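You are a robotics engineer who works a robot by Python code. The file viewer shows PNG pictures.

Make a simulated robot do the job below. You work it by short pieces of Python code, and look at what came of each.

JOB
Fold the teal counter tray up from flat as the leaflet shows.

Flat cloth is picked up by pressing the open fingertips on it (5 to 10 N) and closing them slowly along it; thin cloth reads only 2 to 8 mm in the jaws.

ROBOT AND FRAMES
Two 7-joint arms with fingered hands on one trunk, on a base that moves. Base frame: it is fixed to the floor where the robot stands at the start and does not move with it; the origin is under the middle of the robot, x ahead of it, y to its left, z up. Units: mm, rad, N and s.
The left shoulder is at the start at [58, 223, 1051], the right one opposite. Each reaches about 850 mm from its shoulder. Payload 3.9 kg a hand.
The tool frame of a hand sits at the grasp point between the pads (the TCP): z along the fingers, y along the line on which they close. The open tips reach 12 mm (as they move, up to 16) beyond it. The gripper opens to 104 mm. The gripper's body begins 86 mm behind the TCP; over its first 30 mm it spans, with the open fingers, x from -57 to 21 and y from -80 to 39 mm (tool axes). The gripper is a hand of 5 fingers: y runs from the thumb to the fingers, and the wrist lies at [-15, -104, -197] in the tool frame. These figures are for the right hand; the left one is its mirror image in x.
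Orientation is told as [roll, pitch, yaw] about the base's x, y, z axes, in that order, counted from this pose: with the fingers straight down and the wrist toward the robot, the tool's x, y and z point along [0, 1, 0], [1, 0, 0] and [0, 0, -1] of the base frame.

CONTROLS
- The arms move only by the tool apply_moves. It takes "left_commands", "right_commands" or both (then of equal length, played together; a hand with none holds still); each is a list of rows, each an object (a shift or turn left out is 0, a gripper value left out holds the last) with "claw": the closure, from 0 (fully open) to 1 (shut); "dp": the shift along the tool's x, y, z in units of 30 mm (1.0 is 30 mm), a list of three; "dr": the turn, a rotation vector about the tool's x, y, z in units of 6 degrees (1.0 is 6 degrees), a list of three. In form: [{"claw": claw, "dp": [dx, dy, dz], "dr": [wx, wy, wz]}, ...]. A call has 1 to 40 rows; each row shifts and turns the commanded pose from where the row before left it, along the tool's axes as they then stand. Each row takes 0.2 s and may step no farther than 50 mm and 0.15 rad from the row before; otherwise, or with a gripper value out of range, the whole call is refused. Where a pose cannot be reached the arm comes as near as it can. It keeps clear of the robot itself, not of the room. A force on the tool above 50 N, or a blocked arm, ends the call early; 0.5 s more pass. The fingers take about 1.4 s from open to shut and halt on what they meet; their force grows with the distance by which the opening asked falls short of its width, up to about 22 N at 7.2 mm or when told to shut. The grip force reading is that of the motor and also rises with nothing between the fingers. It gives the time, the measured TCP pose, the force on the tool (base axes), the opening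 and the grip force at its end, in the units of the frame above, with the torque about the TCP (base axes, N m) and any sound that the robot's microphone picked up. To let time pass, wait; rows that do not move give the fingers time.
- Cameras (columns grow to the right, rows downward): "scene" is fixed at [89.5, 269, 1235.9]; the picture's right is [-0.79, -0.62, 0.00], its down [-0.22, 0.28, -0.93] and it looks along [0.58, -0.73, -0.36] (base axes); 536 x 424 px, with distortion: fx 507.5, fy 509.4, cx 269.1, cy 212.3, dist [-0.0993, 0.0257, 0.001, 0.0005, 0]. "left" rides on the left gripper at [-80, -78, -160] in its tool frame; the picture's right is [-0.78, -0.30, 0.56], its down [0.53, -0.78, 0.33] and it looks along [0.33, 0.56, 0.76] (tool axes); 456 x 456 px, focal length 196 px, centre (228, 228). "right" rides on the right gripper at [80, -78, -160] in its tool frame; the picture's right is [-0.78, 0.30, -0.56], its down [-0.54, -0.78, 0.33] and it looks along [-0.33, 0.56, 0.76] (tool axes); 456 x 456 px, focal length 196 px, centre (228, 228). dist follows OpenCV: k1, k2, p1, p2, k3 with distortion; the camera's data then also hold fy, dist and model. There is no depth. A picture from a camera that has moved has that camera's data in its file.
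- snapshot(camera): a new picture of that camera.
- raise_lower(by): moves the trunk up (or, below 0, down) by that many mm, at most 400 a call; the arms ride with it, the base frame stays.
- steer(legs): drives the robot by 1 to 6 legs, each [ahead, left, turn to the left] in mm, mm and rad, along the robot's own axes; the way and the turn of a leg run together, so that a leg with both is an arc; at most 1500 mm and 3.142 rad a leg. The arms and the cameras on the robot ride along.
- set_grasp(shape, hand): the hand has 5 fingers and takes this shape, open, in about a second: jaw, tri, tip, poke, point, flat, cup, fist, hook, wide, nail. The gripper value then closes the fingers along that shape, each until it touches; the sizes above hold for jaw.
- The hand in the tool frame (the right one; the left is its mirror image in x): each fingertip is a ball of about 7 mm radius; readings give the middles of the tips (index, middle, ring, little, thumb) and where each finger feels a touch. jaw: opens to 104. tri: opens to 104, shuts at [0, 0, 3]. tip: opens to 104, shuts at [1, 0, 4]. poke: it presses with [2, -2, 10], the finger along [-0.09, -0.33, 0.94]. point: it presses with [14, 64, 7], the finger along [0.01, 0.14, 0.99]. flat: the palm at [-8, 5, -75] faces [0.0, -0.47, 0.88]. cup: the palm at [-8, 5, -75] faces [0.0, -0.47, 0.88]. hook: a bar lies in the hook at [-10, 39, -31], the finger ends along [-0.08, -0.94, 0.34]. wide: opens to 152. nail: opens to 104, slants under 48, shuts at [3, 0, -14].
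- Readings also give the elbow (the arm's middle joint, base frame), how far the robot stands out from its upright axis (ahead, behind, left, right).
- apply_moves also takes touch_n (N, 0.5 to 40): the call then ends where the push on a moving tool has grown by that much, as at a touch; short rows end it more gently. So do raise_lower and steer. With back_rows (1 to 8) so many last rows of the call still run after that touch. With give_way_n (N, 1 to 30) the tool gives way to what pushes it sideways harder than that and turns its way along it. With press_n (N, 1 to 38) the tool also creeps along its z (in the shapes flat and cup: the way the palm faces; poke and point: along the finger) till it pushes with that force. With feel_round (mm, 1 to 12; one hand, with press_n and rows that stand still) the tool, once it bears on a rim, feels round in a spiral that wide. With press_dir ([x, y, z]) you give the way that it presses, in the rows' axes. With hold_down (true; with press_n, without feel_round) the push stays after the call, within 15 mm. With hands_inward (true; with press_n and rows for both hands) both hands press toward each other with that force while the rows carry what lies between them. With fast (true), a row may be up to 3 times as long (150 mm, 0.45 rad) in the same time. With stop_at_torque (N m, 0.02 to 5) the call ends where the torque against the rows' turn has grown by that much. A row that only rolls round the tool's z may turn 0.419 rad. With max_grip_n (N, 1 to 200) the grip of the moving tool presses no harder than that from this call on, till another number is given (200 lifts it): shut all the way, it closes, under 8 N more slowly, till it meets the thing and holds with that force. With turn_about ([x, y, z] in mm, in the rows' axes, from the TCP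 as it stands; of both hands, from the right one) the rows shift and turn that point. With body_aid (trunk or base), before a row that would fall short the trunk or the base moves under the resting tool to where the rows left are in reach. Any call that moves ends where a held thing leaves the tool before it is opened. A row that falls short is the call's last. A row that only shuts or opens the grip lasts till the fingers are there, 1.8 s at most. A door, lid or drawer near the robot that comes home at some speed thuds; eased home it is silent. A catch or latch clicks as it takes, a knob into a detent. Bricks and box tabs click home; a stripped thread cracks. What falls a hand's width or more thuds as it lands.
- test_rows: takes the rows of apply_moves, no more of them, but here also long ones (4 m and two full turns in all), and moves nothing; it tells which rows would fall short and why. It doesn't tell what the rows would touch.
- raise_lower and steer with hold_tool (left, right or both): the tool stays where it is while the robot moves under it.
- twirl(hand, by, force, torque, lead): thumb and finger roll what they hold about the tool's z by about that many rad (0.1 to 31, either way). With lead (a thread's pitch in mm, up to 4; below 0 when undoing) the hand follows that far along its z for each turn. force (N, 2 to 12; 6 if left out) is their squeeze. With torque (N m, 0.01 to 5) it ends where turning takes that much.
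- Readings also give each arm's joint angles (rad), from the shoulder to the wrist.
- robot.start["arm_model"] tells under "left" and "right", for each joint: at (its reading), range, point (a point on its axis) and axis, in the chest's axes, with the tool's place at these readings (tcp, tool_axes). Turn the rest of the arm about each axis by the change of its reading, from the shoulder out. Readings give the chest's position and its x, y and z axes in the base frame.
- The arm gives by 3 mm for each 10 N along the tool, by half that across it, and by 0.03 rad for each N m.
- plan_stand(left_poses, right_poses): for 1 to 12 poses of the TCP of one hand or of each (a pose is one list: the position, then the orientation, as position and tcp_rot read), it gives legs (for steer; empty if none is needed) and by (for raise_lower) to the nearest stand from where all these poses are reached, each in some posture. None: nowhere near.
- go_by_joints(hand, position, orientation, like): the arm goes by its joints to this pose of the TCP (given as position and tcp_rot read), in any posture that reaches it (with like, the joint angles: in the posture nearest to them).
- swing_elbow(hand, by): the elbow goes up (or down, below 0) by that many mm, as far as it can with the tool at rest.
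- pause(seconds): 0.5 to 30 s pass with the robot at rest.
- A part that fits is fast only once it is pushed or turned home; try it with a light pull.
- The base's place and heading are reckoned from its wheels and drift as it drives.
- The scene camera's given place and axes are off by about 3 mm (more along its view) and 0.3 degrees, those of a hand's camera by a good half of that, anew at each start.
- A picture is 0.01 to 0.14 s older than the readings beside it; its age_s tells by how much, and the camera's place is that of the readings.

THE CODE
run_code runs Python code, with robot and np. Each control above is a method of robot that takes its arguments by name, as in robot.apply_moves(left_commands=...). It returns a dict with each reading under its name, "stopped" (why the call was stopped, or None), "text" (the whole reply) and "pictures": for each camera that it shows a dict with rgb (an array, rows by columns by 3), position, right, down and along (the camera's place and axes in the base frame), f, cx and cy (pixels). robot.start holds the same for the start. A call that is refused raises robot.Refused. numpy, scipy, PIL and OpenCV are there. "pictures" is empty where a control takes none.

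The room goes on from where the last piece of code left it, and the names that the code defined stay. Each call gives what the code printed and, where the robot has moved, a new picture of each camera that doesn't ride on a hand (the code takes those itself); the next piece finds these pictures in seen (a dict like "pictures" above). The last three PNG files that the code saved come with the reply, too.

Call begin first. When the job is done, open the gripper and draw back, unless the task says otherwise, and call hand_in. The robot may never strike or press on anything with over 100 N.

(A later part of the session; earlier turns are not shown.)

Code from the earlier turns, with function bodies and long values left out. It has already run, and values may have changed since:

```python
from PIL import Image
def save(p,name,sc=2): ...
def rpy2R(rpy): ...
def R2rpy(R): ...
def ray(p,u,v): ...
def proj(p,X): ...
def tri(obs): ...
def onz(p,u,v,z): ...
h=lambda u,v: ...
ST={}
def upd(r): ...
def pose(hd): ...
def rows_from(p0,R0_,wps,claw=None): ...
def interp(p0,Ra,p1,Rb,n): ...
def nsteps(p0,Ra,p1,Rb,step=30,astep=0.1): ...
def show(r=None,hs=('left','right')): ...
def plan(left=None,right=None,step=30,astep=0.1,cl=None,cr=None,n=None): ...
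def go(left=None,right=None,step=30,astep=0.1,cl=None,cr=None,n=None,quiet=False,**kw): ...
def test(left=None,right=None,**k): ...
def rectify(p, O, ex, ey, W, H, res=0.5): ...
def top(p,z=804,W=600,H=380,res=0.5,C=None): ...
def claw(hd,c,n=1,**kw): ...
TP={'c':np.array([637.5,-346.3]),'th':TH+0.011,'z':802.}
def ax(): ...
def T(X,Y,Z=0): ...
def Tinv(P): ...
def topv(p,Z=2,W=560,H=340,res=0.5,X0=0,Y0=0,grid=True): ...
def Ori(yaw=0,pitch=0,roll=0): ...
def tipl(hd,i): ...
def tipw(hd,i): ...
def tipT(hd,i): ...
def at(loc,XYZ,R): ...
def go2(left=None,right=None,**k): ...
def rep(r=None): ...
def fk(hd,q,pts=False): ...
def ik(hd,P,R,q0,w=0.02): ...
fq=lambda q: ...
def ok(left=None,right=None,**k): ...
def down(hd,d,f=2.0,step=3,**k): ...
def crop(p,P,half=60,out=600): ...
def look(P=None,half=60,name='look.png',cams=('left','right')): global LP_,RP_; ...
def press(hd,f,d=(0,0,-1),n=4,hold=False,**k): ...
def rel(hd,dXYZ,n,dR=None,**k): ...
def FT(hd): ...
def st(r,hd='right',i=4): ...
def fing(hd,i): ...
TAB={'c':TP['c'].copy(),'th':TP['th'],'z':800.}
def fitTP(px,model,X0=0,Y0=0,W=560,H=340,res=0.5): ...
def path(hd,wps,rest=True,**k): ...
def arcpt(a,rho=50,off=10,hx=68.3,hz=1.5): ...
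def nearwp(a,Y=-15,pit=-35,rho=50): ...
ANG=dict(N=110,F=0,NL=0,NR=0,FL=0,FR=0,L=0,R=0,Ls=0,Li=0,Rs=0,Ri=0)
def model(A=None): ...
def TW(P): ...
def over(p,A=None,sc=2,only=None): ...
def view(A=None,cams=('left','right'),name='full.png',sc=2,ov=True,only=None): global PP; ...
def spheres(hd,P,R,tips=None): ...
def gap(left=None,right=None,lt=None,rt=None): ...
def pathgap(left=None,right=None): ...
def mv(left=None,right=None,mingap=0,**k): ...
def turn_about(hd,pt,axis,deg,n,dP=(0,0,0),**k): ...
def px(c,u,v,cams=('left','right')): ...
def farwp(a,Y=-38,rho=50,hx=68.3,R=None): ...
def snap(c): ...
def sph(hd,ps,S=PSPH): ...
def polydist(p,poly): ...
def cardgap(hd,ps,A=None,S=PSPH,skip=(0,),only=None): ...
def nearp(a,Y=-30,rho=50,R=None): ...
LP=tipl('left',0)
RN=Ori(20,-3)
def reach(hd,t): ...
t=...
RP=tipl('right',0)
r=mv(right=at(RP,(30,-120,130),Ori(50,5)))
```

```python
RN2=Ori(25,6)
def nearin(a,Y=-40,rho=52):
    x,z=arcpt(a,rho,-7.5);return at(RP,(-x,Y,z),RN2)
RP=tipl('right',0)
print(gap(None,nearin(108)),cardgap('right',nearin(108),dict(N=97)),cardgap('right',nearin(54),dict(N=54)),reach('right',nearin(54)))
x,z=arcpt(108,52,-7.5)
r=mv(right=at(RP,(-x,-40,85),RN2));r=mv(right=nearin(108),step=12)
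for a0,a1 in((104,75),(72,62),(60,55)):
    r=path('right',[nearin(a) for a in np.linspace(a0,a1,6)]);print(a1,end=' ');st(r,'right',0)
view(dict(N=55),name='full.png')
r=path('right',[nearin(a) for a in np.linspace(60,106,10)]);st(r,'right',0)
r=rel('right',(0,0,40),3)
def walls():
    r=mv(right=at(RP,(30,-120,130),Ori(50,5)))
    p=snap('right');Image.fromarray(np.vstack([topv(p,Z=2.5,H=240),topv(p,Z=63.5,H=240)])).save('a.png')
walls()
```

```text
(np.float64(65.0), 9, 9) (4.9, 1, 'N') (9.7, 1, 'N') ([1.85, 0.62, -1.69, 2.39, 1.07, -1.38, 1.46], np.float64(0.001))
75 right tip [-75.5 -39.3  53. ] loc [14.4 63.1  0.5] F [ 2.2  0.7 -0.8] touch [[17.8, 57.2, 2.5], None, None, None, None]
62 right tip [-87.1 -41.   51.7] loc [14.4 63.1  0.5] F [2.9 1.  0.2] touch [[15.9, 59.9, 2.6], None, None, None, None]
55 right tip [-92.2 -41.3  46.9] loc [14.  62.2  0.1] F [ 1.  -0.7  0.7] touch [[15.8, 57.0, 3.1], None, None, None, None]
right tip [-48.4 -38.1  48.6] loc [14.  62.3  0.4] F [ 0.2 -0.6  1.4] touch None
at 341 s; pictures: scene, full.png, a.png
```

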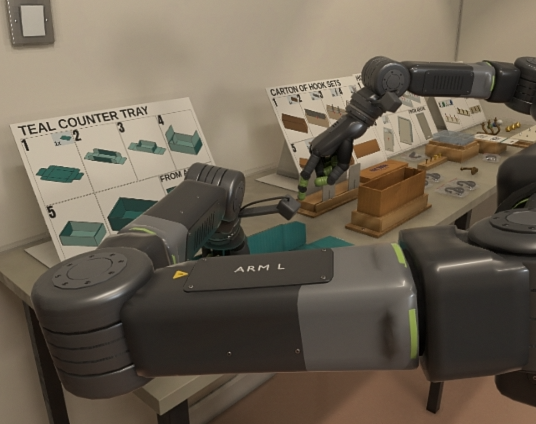

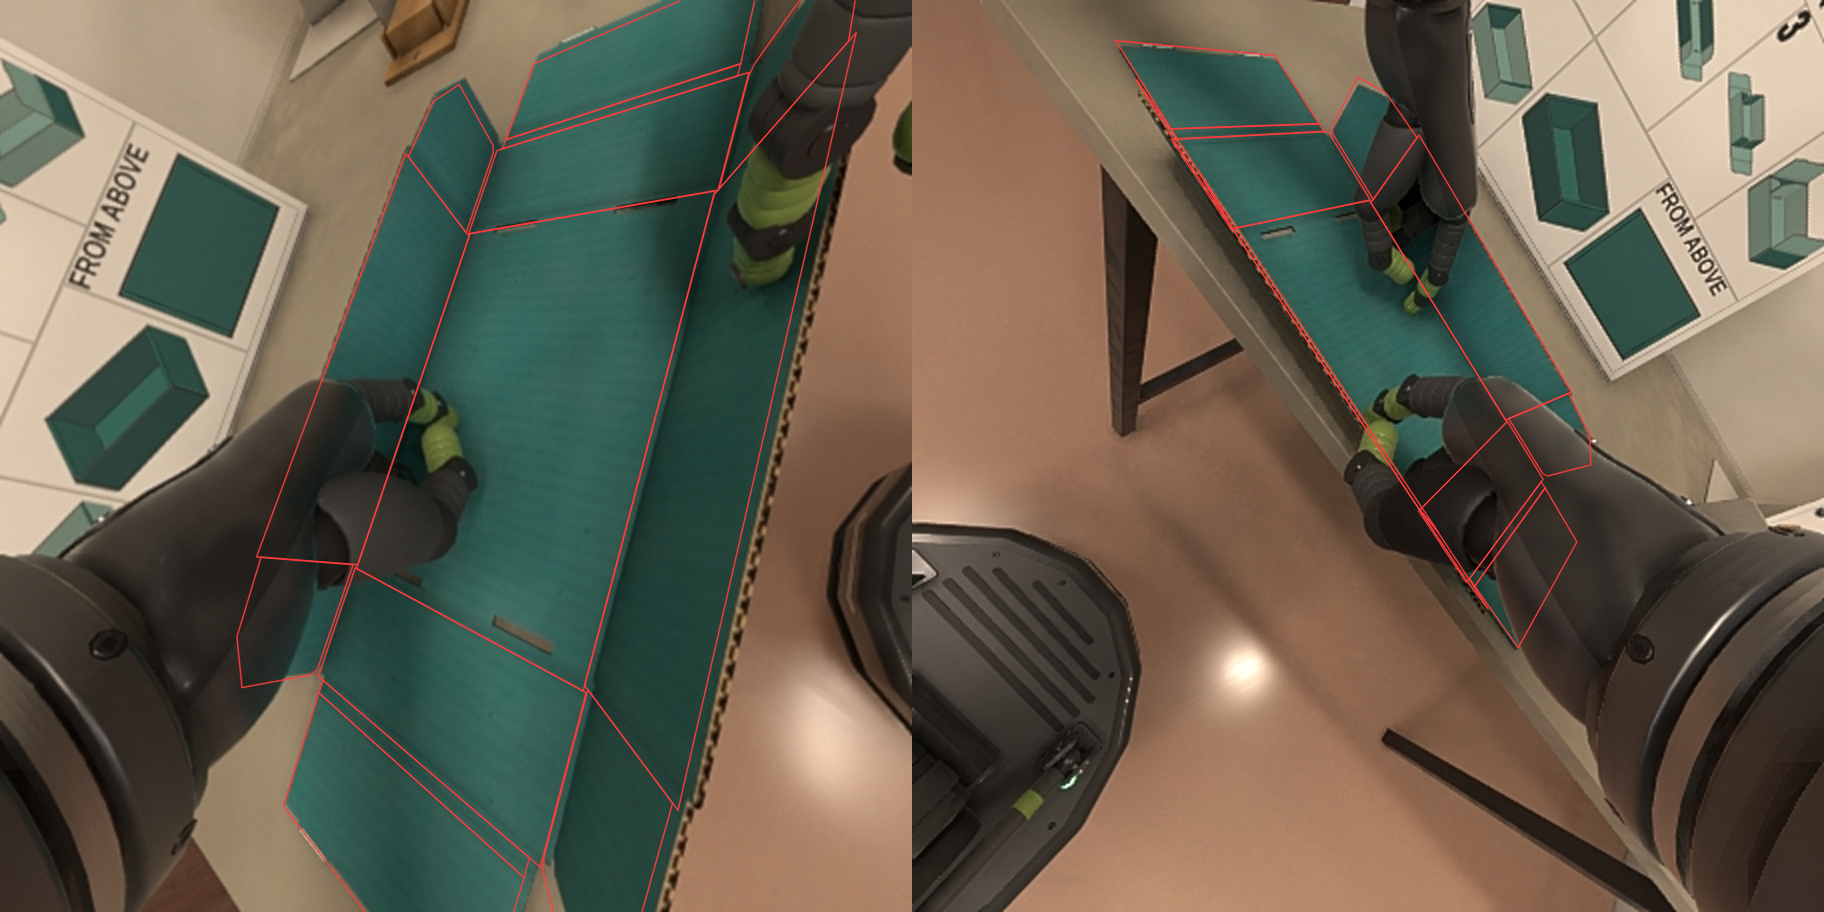

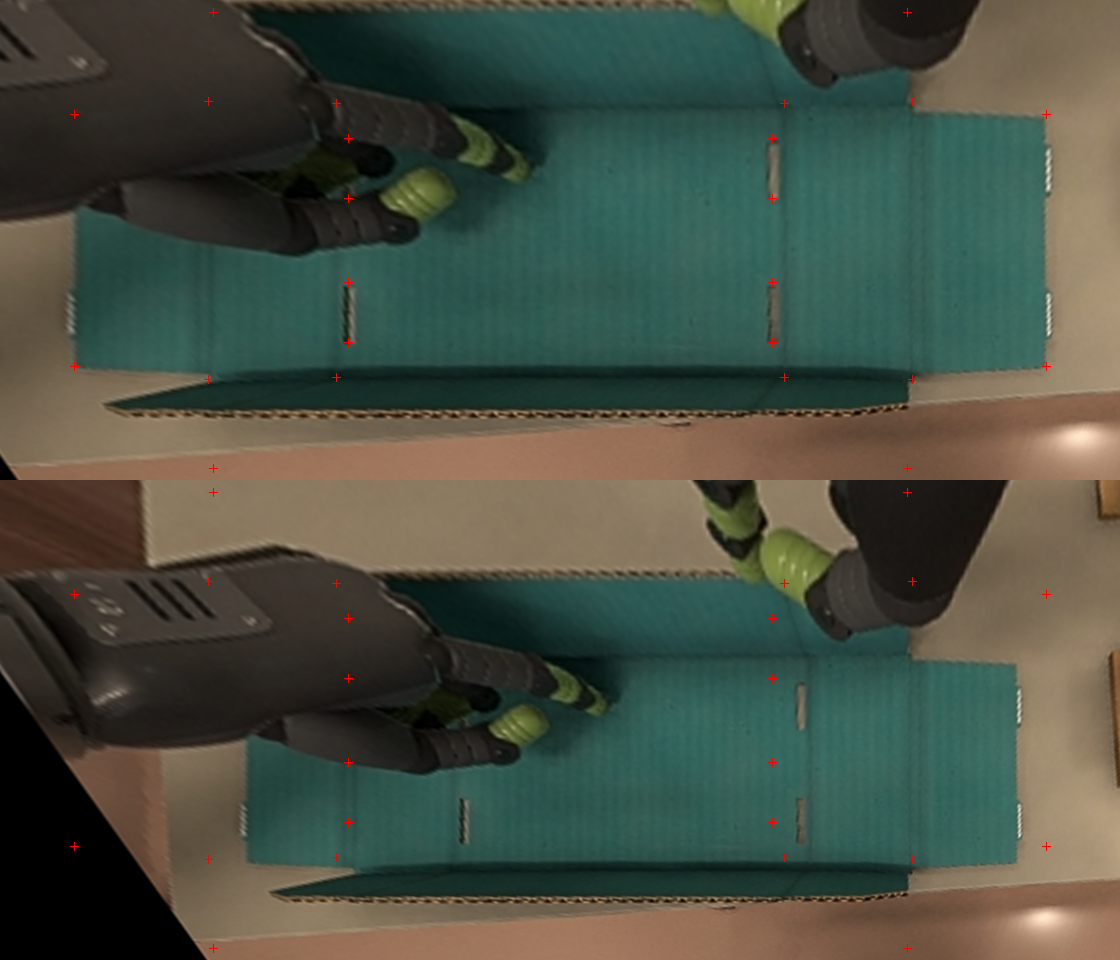

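```python
RP=tipl('right',0)
r=mv(right=at(RP,(-60,-90,105),RN))
r=mv(right=at(RP,(-106,-32,80),RN))
r=mv(right=nearp(60,R=RN),step=15);RP=tipl('right',0);st(r,'right',0)
r=path('right',[nearp(a,R=RN) for a in np.linspace(64,122,16)]);st(r,'right',0)
r=path('right',[nearp(a,R=RN) for a in np.linspace(118,72,10)]);st(r,'right',0)
r=rel('right',(0,0,45),3)
walls()
```

```text
right tip [-100.7  -29.8   41.8] loc [14.  62.3  0.4] F [ 0.2  0.6 -0.1] touch None
right tip [-50.3 -29.6  48.5] loc [14.  62.3  0.4] F [-3.7 -0.1  0. ] touch [[10.5, 68.3, 5.6], None, None, None, None]
right tip [-89.7 -30.4  44.5] loc [14.  62.3  0.4] F [-0.2  0.4  0.1] touch None
at 358 s; pictures: scene, a.png
```

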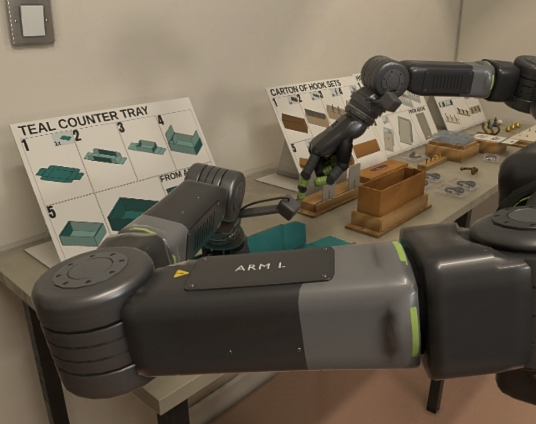

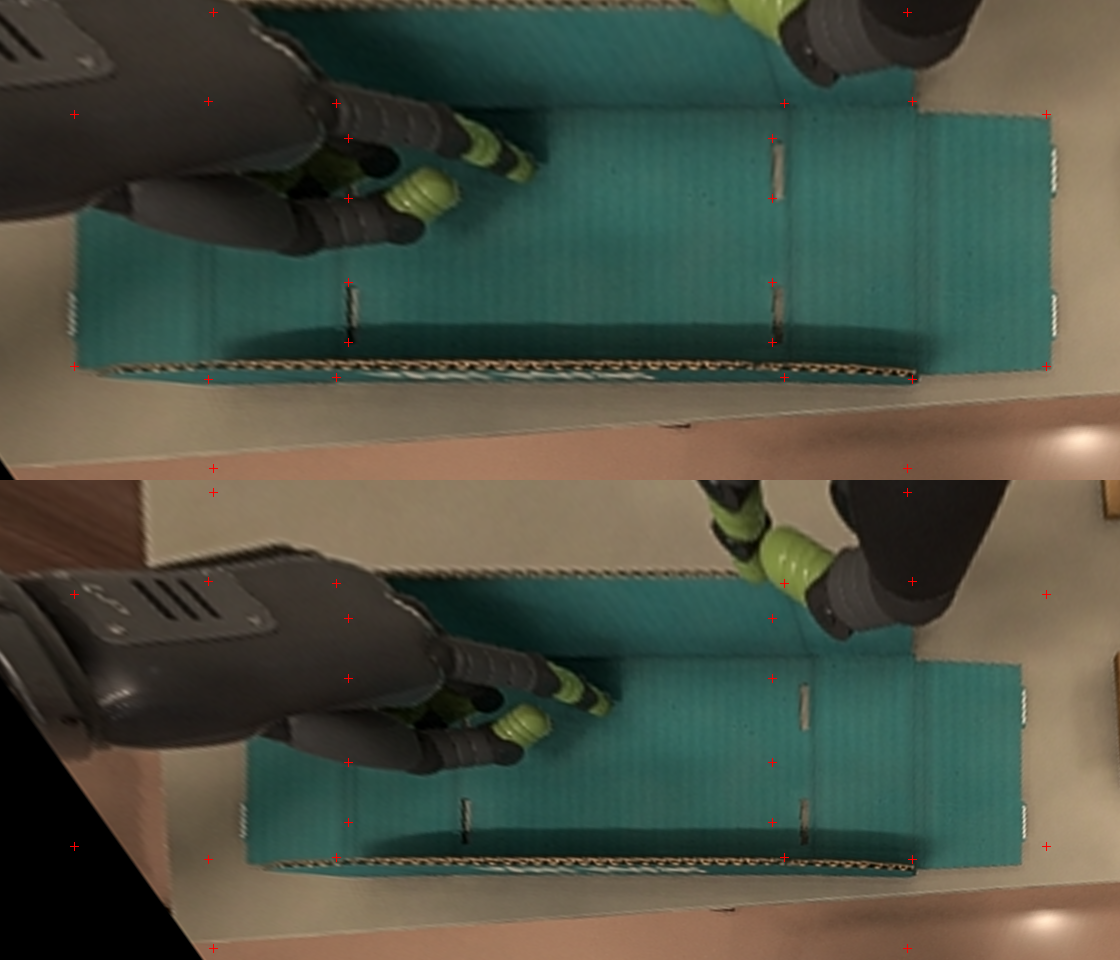

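```python
TP['c']=T(-1.7,-1.7)[:2];ANG.update(N=90,F=86)
def earpt(w,e,b,rho=47,off=8.5,Zh=36):
    sx=-1 if w=='N' else 1;sy=1 if e=='L' else -1;b=np.radians(b)
    hx=68.3+1.0+Zh*np.cos(np.radians(ANG[w]))
    return (sx*(hx-rho*np.sin(b)+off*np.cos(b)),sy*(110+rho*np.cos(b)+off*np.sin(b)),Zh)
def earcheck(hd,loc,w,e,R,bs=(-12,30,60,90,128)):
    for b in bs:
        t=at(loc,earpt(w,e,b),R)
        print(b,cardgap(hd,t,{w+e:max(b,0)},skip=(0,1)),gap(**{hd:t})[0].round(),reach(hd,t))
RE=Ori(75,10)
RP=tipl('right',0)
earcheck('right',RP,'N','R',RE);earcheck('right',RP,'F','R',RE)
```

```text
-12 (15.4, 2, 'NR') 176.0 ([1.91, 1.09, -1.8, 2.09, 1.76, -1.02, -0.31], np.float64(0.0))
30 (11.6, 2, 'NR') 162.0 ([1.89, 1.03, -1.77, 1.95, 1.8, -1.04, -0.4], np.float64(0.0))
60 (11.9, 2, 'NR') 142.0 ([1.87, 0.96, -1.76, 1.87, 1.81, -1.04, -0.4], np.float64(0.0))
90 (12.0, 2, 'NR') 118.0 ([1.86, 0.88, -1.75, 1.83, 1.8, -1.03, -0.37], np.float64(0.0))
128 (10.1, 4, 'NR') 92.0 ([1.86, 0.81, -1.76, 1.84, 1.77, -1.01, -0.28], np.float64(0.0))
-12 (10.6, 4, 'FR') 153.0 ([1.76, 0.71, -1.64, 1.28, 1.93, -1.18, -0.75], np.float64(0.001))
30 (11.0, 2, 'FR') 146.0 ([1.79, 0.8, -1.67, 1.47, 1.91, -1.13, -0.66], np.float64(0.0))
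60 (9.8, 2, 'FR') 131.0 ([1.81, 0.82, -1.7, 1.57, 1.88, -1.1, -0.57], np.float64(0.0))
90 (9.1, 2, 'FR') 109.0 ([1.82, 0.79, -1.71, 1.62, 1.85, -1.07, -0.5], np.float64(0.0))
128 (9.1, 2, 'FR') 79.0 ([1.82, 0.71, -1.71, 1.59, 1.84, -1.06, -0.44], np.float64(0.0))
at 358 s; pictures: none, as the robot has not moved
```

```python
def foldear(hd,w,e,R,bmax=126,b0=-14,back=62,shot=None):
    loc=tipl(hd,0);s=earpt(w,e,b0)
    mv(**{hd:at(loc,(s[0],s[1],92),R)})
    loc=tipl(hd,0)
    mv(**{hd:at(loc,s,R)},step=15)
    r=path(hd,[at(loc,earpt(w,e,b),R) for b in np.linspace(b0+7,bmax,22)]);st(r,hd,0)
    if shot: view({w+e:bmax},name=shot)
    r=path(hd,[at(loc,earpt(w,e,b),R) for b in np.linspace(bmax-7,back,9)]);st(r,hd,0)
    rel(hd,(0,0,55),4)
foldear('right','N','R',RE,shot='full.png')
ANG['NR']=88
walls()
```

```text
right tip [-25.  -75.2  38.8] loc [14.6 73.5 -6. ] F [-3.7  0.3  1.5] touch [[11.1, 80.5, -3.3], None, None, None, None]
right tip [ -30.4 -139.6   37.5] loc [13.7 62.6 -0.1] F [-0.6 -0.9  1.1] touch None
at 373 s; pictures: scene, full.png, a.png
```

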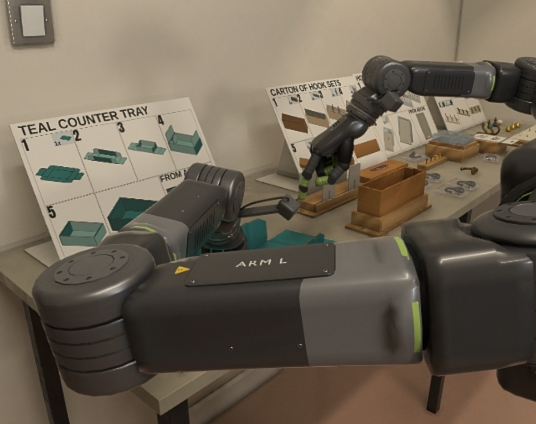

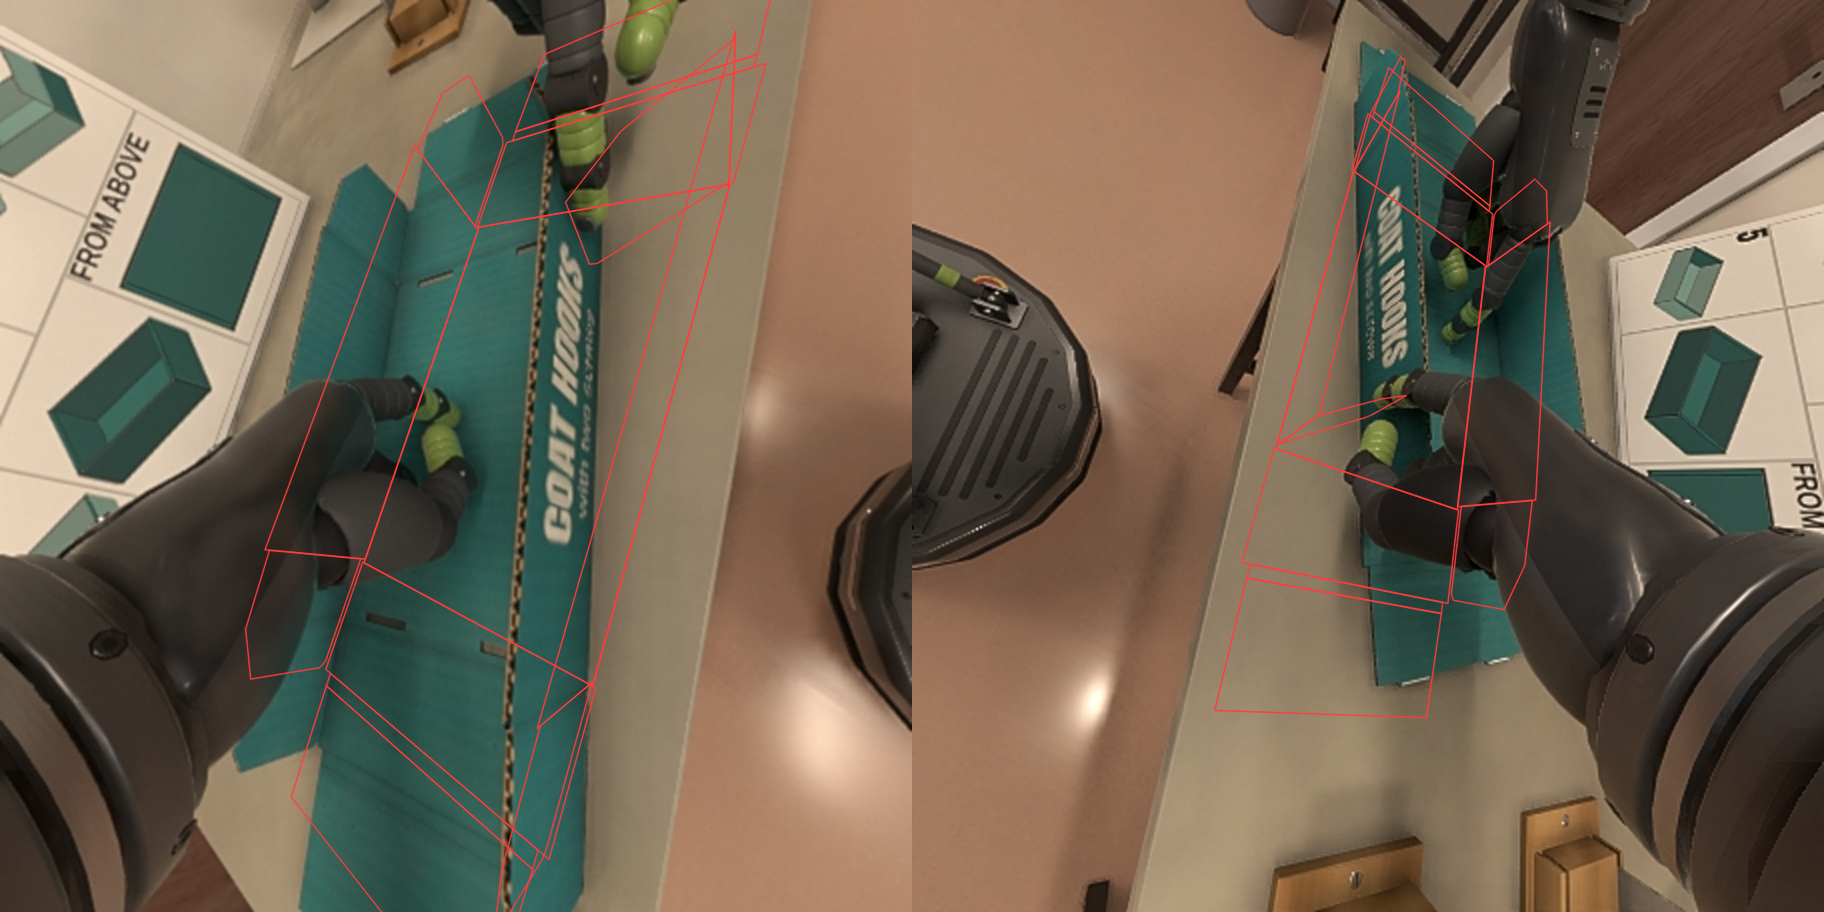

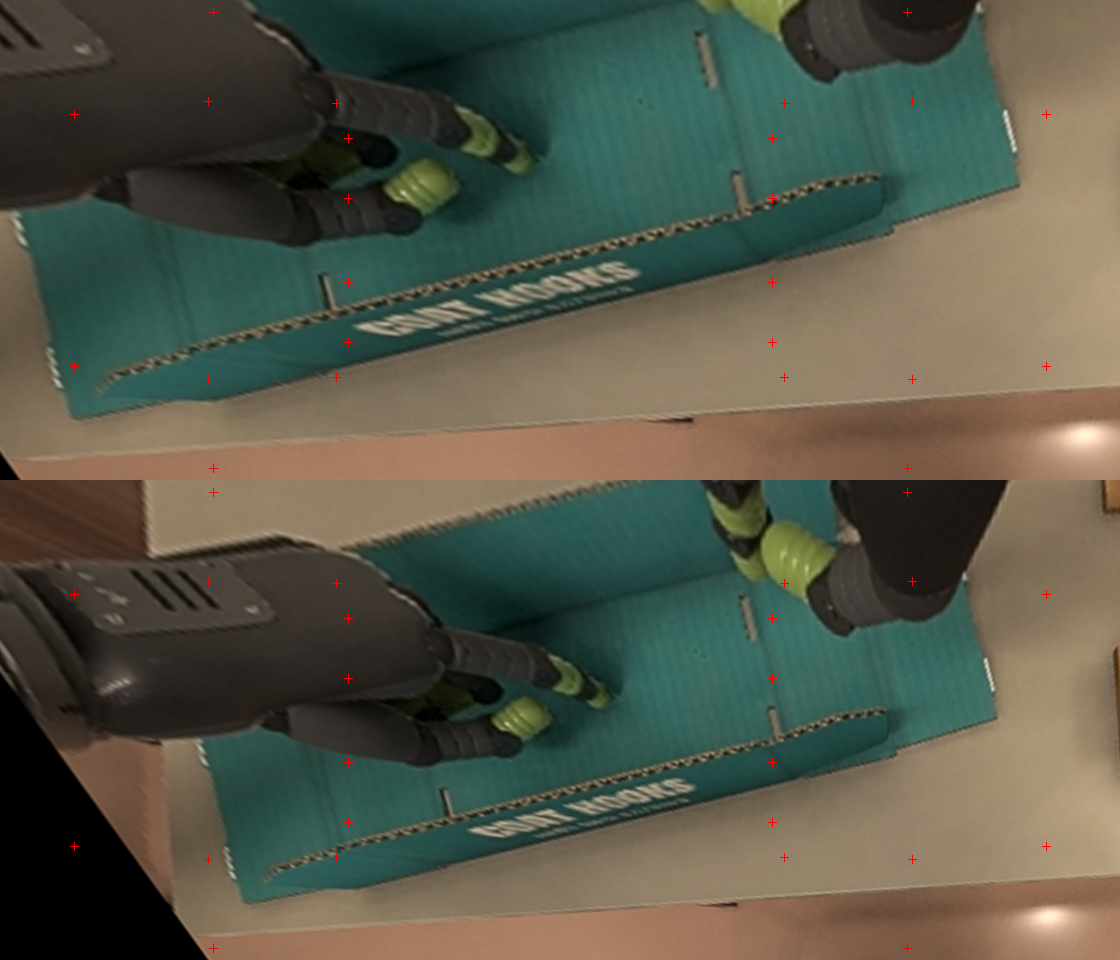

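```python
p=snap('right');Image.fromarray(topv(p,Z=2.5)).save('a.png')
ANG['NR']=10
fitTP([(707,59),(737.5,172),(323.5,275),(1019,184),(73,418)],[(36,-106),(-21.5,-106),(-21.5,106),(-63,-243),(-63,243)],H=240)
view(cams=('right',),sc=3)
Image.fromarray(np.vstack([topv(PP['right'],Z=2.5,H=240),topv(PP['right'],Z=63.5,H=240)])).save('a.png');rep()
print(np.degrees(TP['th']-TAB['th']),TP['c']-TAB['c'])
```

```text
shift [29.9 21. ] rot deg 13.88 res [0.3 1.7 1.2 1.1 1.8]
  left idx [ 4.6 -6.1  8.9] thb [-13.7  15.8  38.8] F [ 0.9  0.6 16.7] w 96.1 {}
  right idx [ -33.  -136.4  130.5] thb [ -58.9 -150.1  159.6] F [-0.3 -0.3 -0.2] w 0.0 {}
10.075443290061127 [-35.5  23.6]
at 373 s; pictures: full.png, a.png
```

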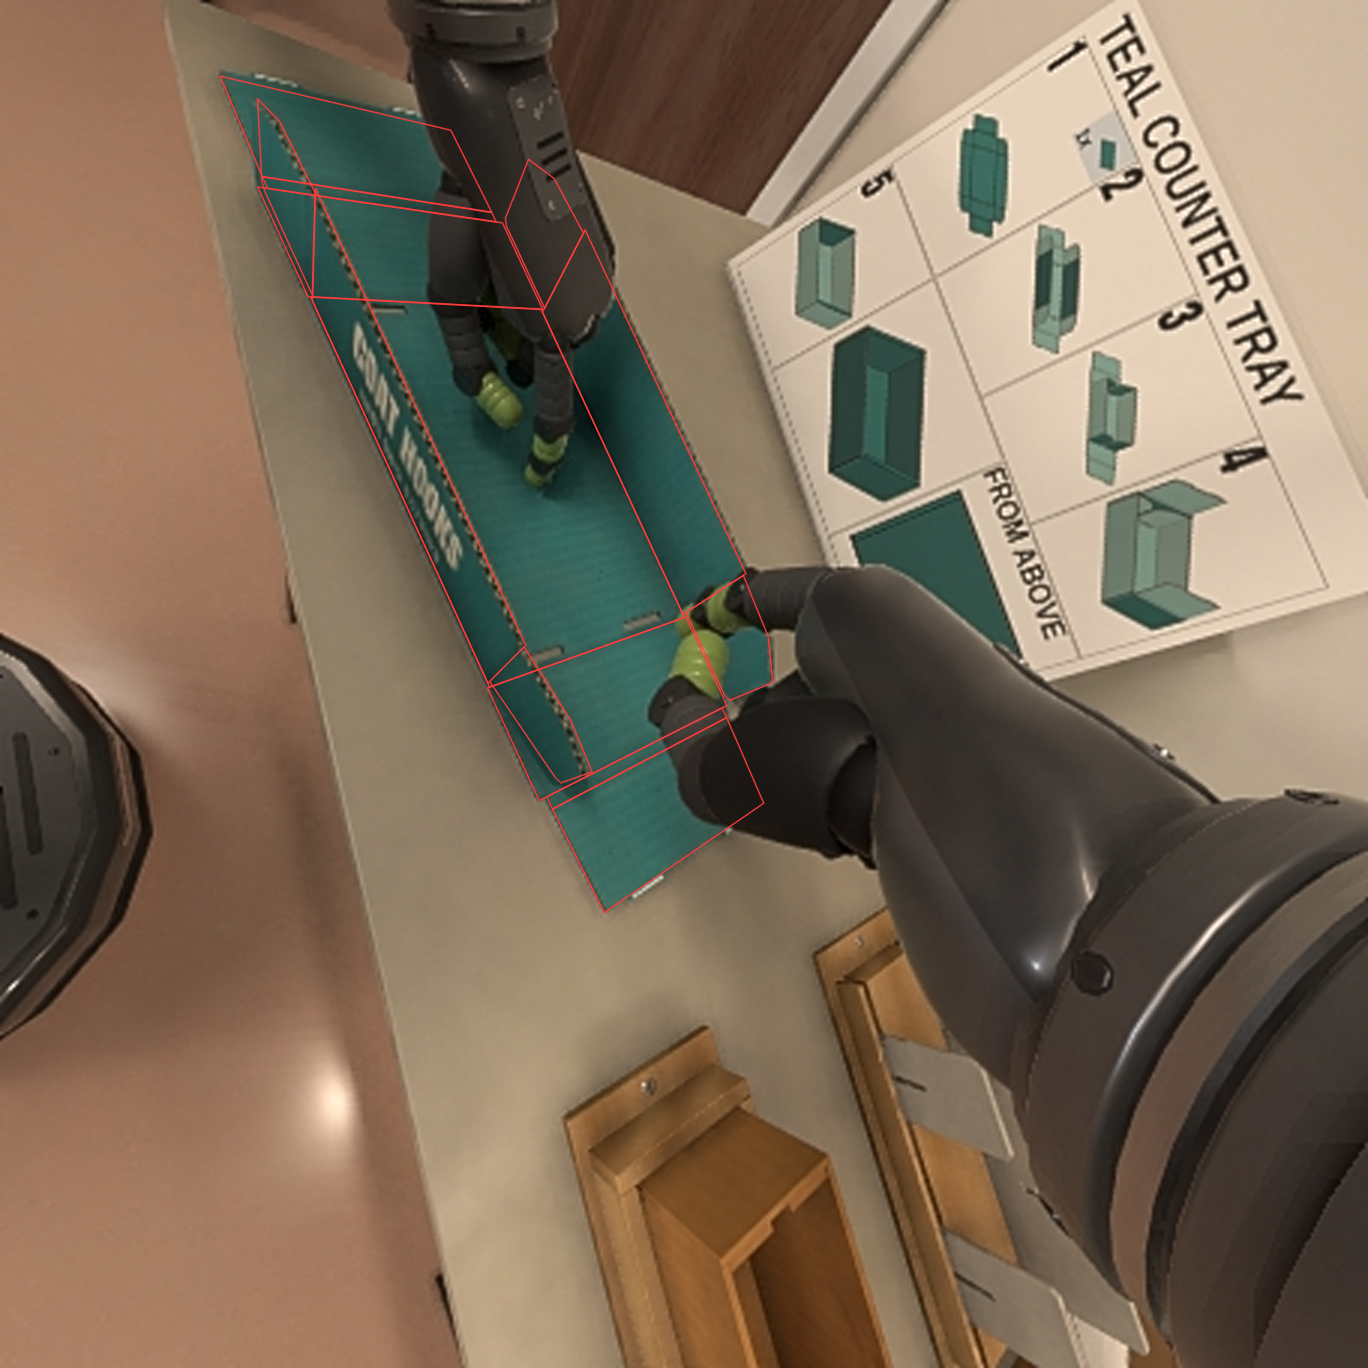

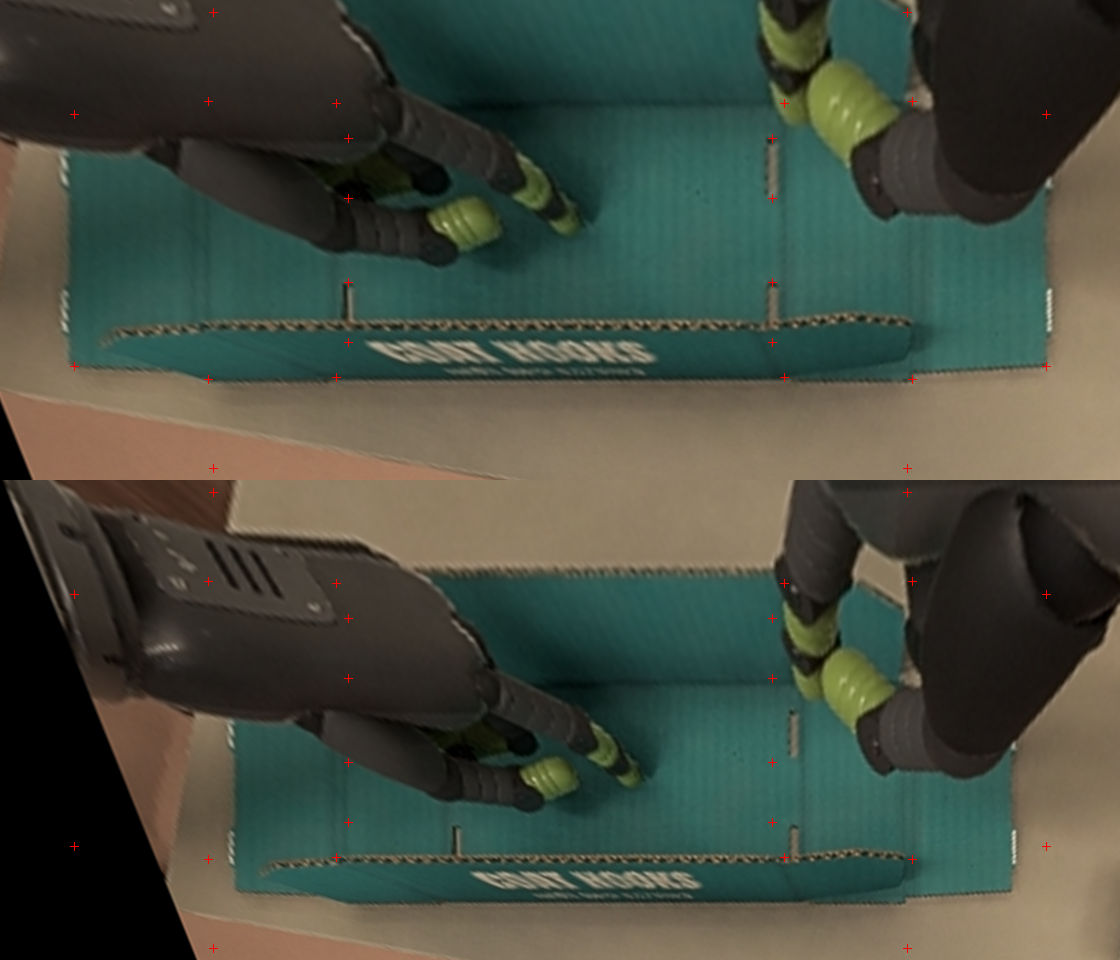

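```python
RP=np.array([14,62.5,0.])
def earR(w,e,b):
    f=np.clip(b/90,0,1)
    yaw=(35+45*f) if w=='N' else (80-20*np.clip((b-60)/60,0,1))
    return Ori(yaw*(1 if e=='R' else -1),8)
def earwp(hd,w,e,b,loc=None,Zh=14,rho=50):
    loc=(RP if hd=='right' else RP*[-1,1,1]) if loc is None else loc
    return at(loc,earpt(w,e,b,rho=rho,Zh=Zh),earR(w,e,b))
for w in'NF':
  for b in(-12,30,60,90,128):
    t=earwp('right',w,'R',b);print(w,b,cardgap('right',t,{w+'R':max(b,0),**({'NR':90} if w=='F' else {})},skip=(0,1)),gap(None,t)[0].round(),reach('right',t))
s=earpt('N','R',-6,rho=50,Zh=14)
mv(right=at(RP,(s[0],s[1],85),earR('N','R',0)));mv(right=earwp('right','N','R',-6),step=15);print(tipl('right',0))
for b0,b1 in((0,20),(24,40),(44,60)):
    r=path('right',[earwp('right','N','R',b) for b in np.linspace(b0,b1,5)]);print(b1,end=' ');st(r,'right',0)
    if np.linalg.norm(FT('right')[:2])>3: break
view(dict(NR=b1))
```

```text
N -12 (9.6, 2, 'NR') 153.0 ([1.85, 1.04, -1.84, 2.06, 1.43, -0.91, 0.27], np.float64(0.0))
N 30 (0.1, 2, 'NR') 137.0 ([1.79, 0.93, -1.77, 1.78, 1.72, -0.93, -0.27], np.float64(0.0))
N 60 (0.3, 2, 'NR') 115.0 ([1.71, 0.79, -1.66, 1.53, 1.87, -1.06, -0.67], np.float64(0.0))
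N 90 (0.3, 2, 'NR') 88.0 ([1.66, 0.62, -1.57, 1.31, 1.95, -1.22, -0.98], np.float64(0.001))
N 128 (0.1, 2, 'NR') 57.0 ([1.67, 0.59, -1.59, 1.37, 1.93, -1.18, -0.89], np.float64(0.001))
F -12 (1.9, 4, 'FR') 147.0 ([1.66, 0.1, -1.45, 0.15, 1.95, -1.5, -1.56], np.float64(0.044))
F 30 (-0.9, 2, 'FR') 133.0 ([1.64, 0.39, -1.5, 0.74, 1.98, -1.39, -1.29], np.float64(0.001))
F 60 (-0.1, 2, 'FR') 112.0 ([1.64, 0.48, -1.52, 0.95, 1.97, -1.33, -1.17], np.float64(0.001))
F 90 (0.4, 2, 'FR') 88.0 ([1.67, 0.58, -1.58, 1.22, 1.92, -1.16, -0.85], np.float64(0.001))
F 128 (0.6, 2, 'FR') 58.0 ([1.71, 0.57, -1.65, 1.36, 1.83, -1.03, -0.52], np.float64(0.0))
[13.7 62.6 -0.1]
20 right tip [ -58.2 -161.6   15.5] loc [13.4 62.1  0.3] F [-1.1 -0.3 -0.4] touch [[10.8, 68.3, -18.9], None, None, None, None]
40 right tip [ -46.2 -154.1   13.3] loc [14.5 63.2  0.1] F [ 0.1 -0.6  0.5] touch [[12.5, 68.3, -17.8], None, None, None, None]
60 right tip [ -29.1 -140.1   12.9] loc [13.9 63.9  0.1] F [ 0.1 -1.4  0.3] touch [[10.9, 70.3, -3.9], None, None, None, None]
at 383 s; pictures: scene, full.png
```

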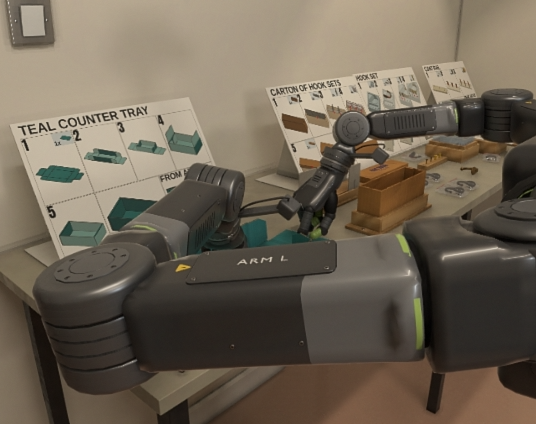

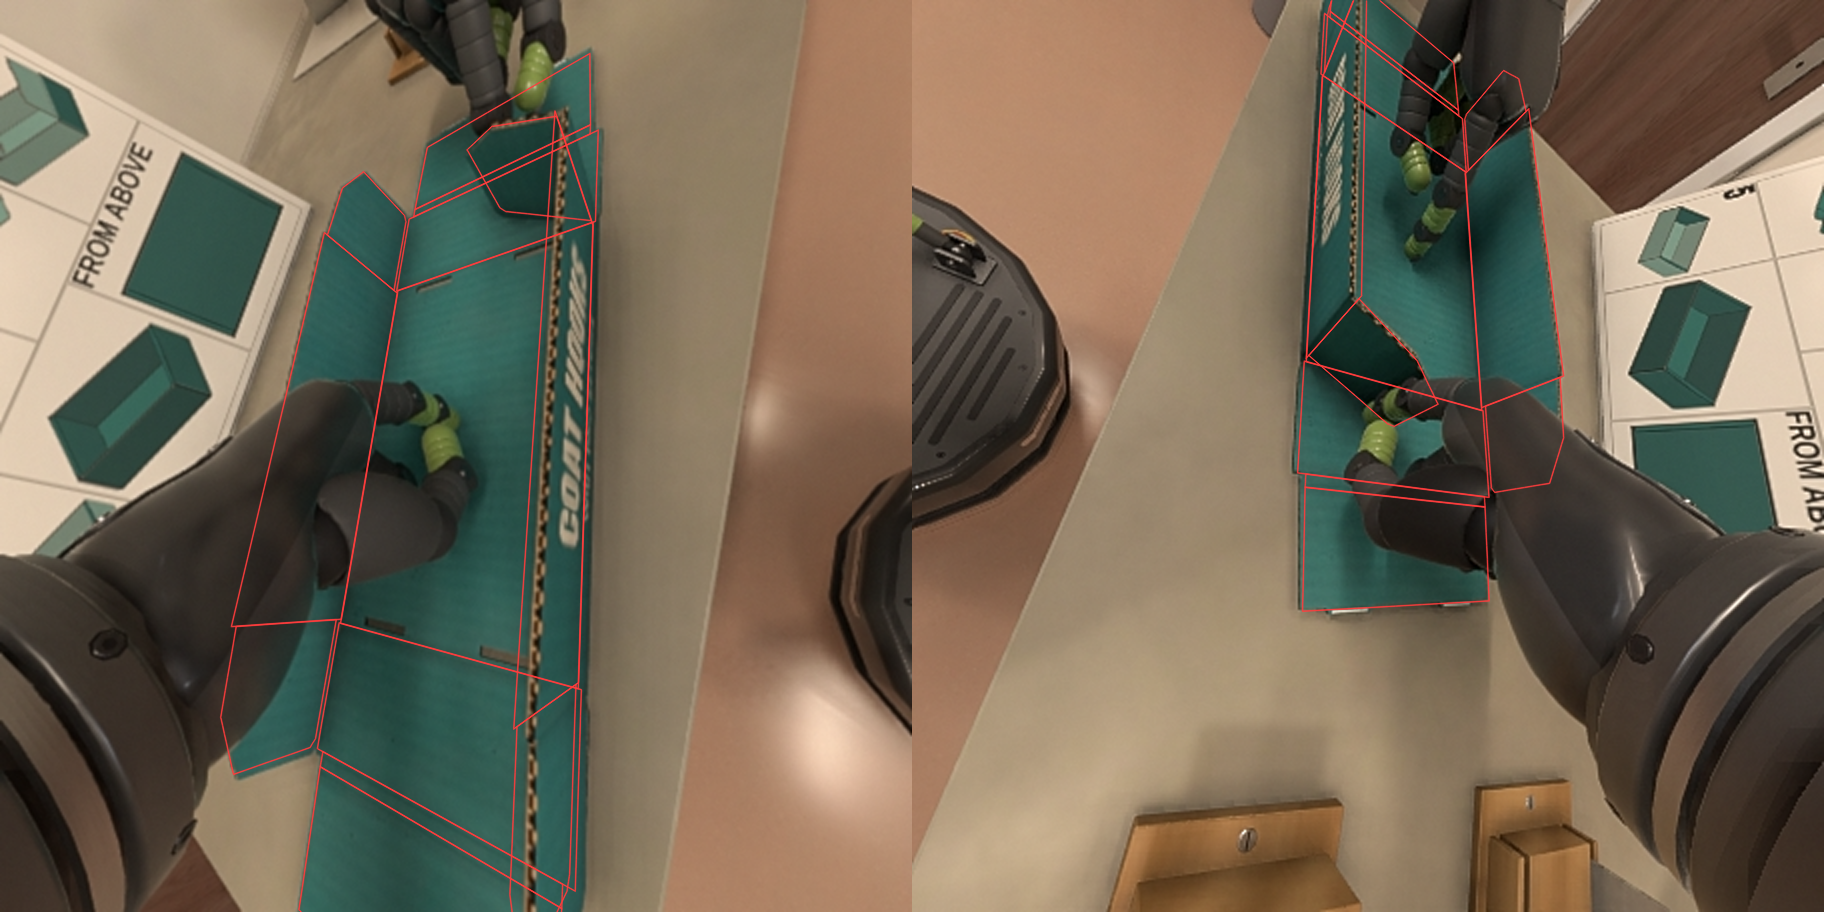

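```python
def earpush(hd,w,e,stages,lim=3.2):
    for b0,b1 in stages:
        r=path(hd,[earwp(hd,w,e,b) for b in np.linspace(b0,b1,max(3,int(abs(b1-b0)/5)+1))]);print(b1,end=' ');st(r,hd,0)
        if np.linalg.norm(FT(hd)[:2])>lim: print('FORCE');return False
    return True
earpush('right','N','R',((65,85),(90,105),(109,122)))
view(dict(NR=122),name='a.png')
earpush('right','N','R',((117,66),))
view(dict(NR=86))
```

```text
85 right tip [ -20.1 -121.9   15. ] loc [13.8 63.6 -0.4] F [ 0.1 -1.4  0.1] touch [[15.7, 67.8, -16.5], None, None, None, None]
105 right tip [ -17.3 -104.5   14.6] loc [13.5 63.   0.1] F [ 0.6 -0.9  0. ] touch [[18.2, 69.2, -2.8], None, None, None, None]
122 right tip [-22.4 -91.1  13.4] loc [14.1 62.  -0.5] F [ 0.  -0.8 -0.3] touch [[19.1, 67.6, -3.0], None, None, None, None]
66 right tip [ -28.1 -139.6   13.7] loc [13.2 62.5  0.2] F [ 0.2 -0.3 -0.2] touch None
at 391 s; pictures: scene, a.png, full.png
```

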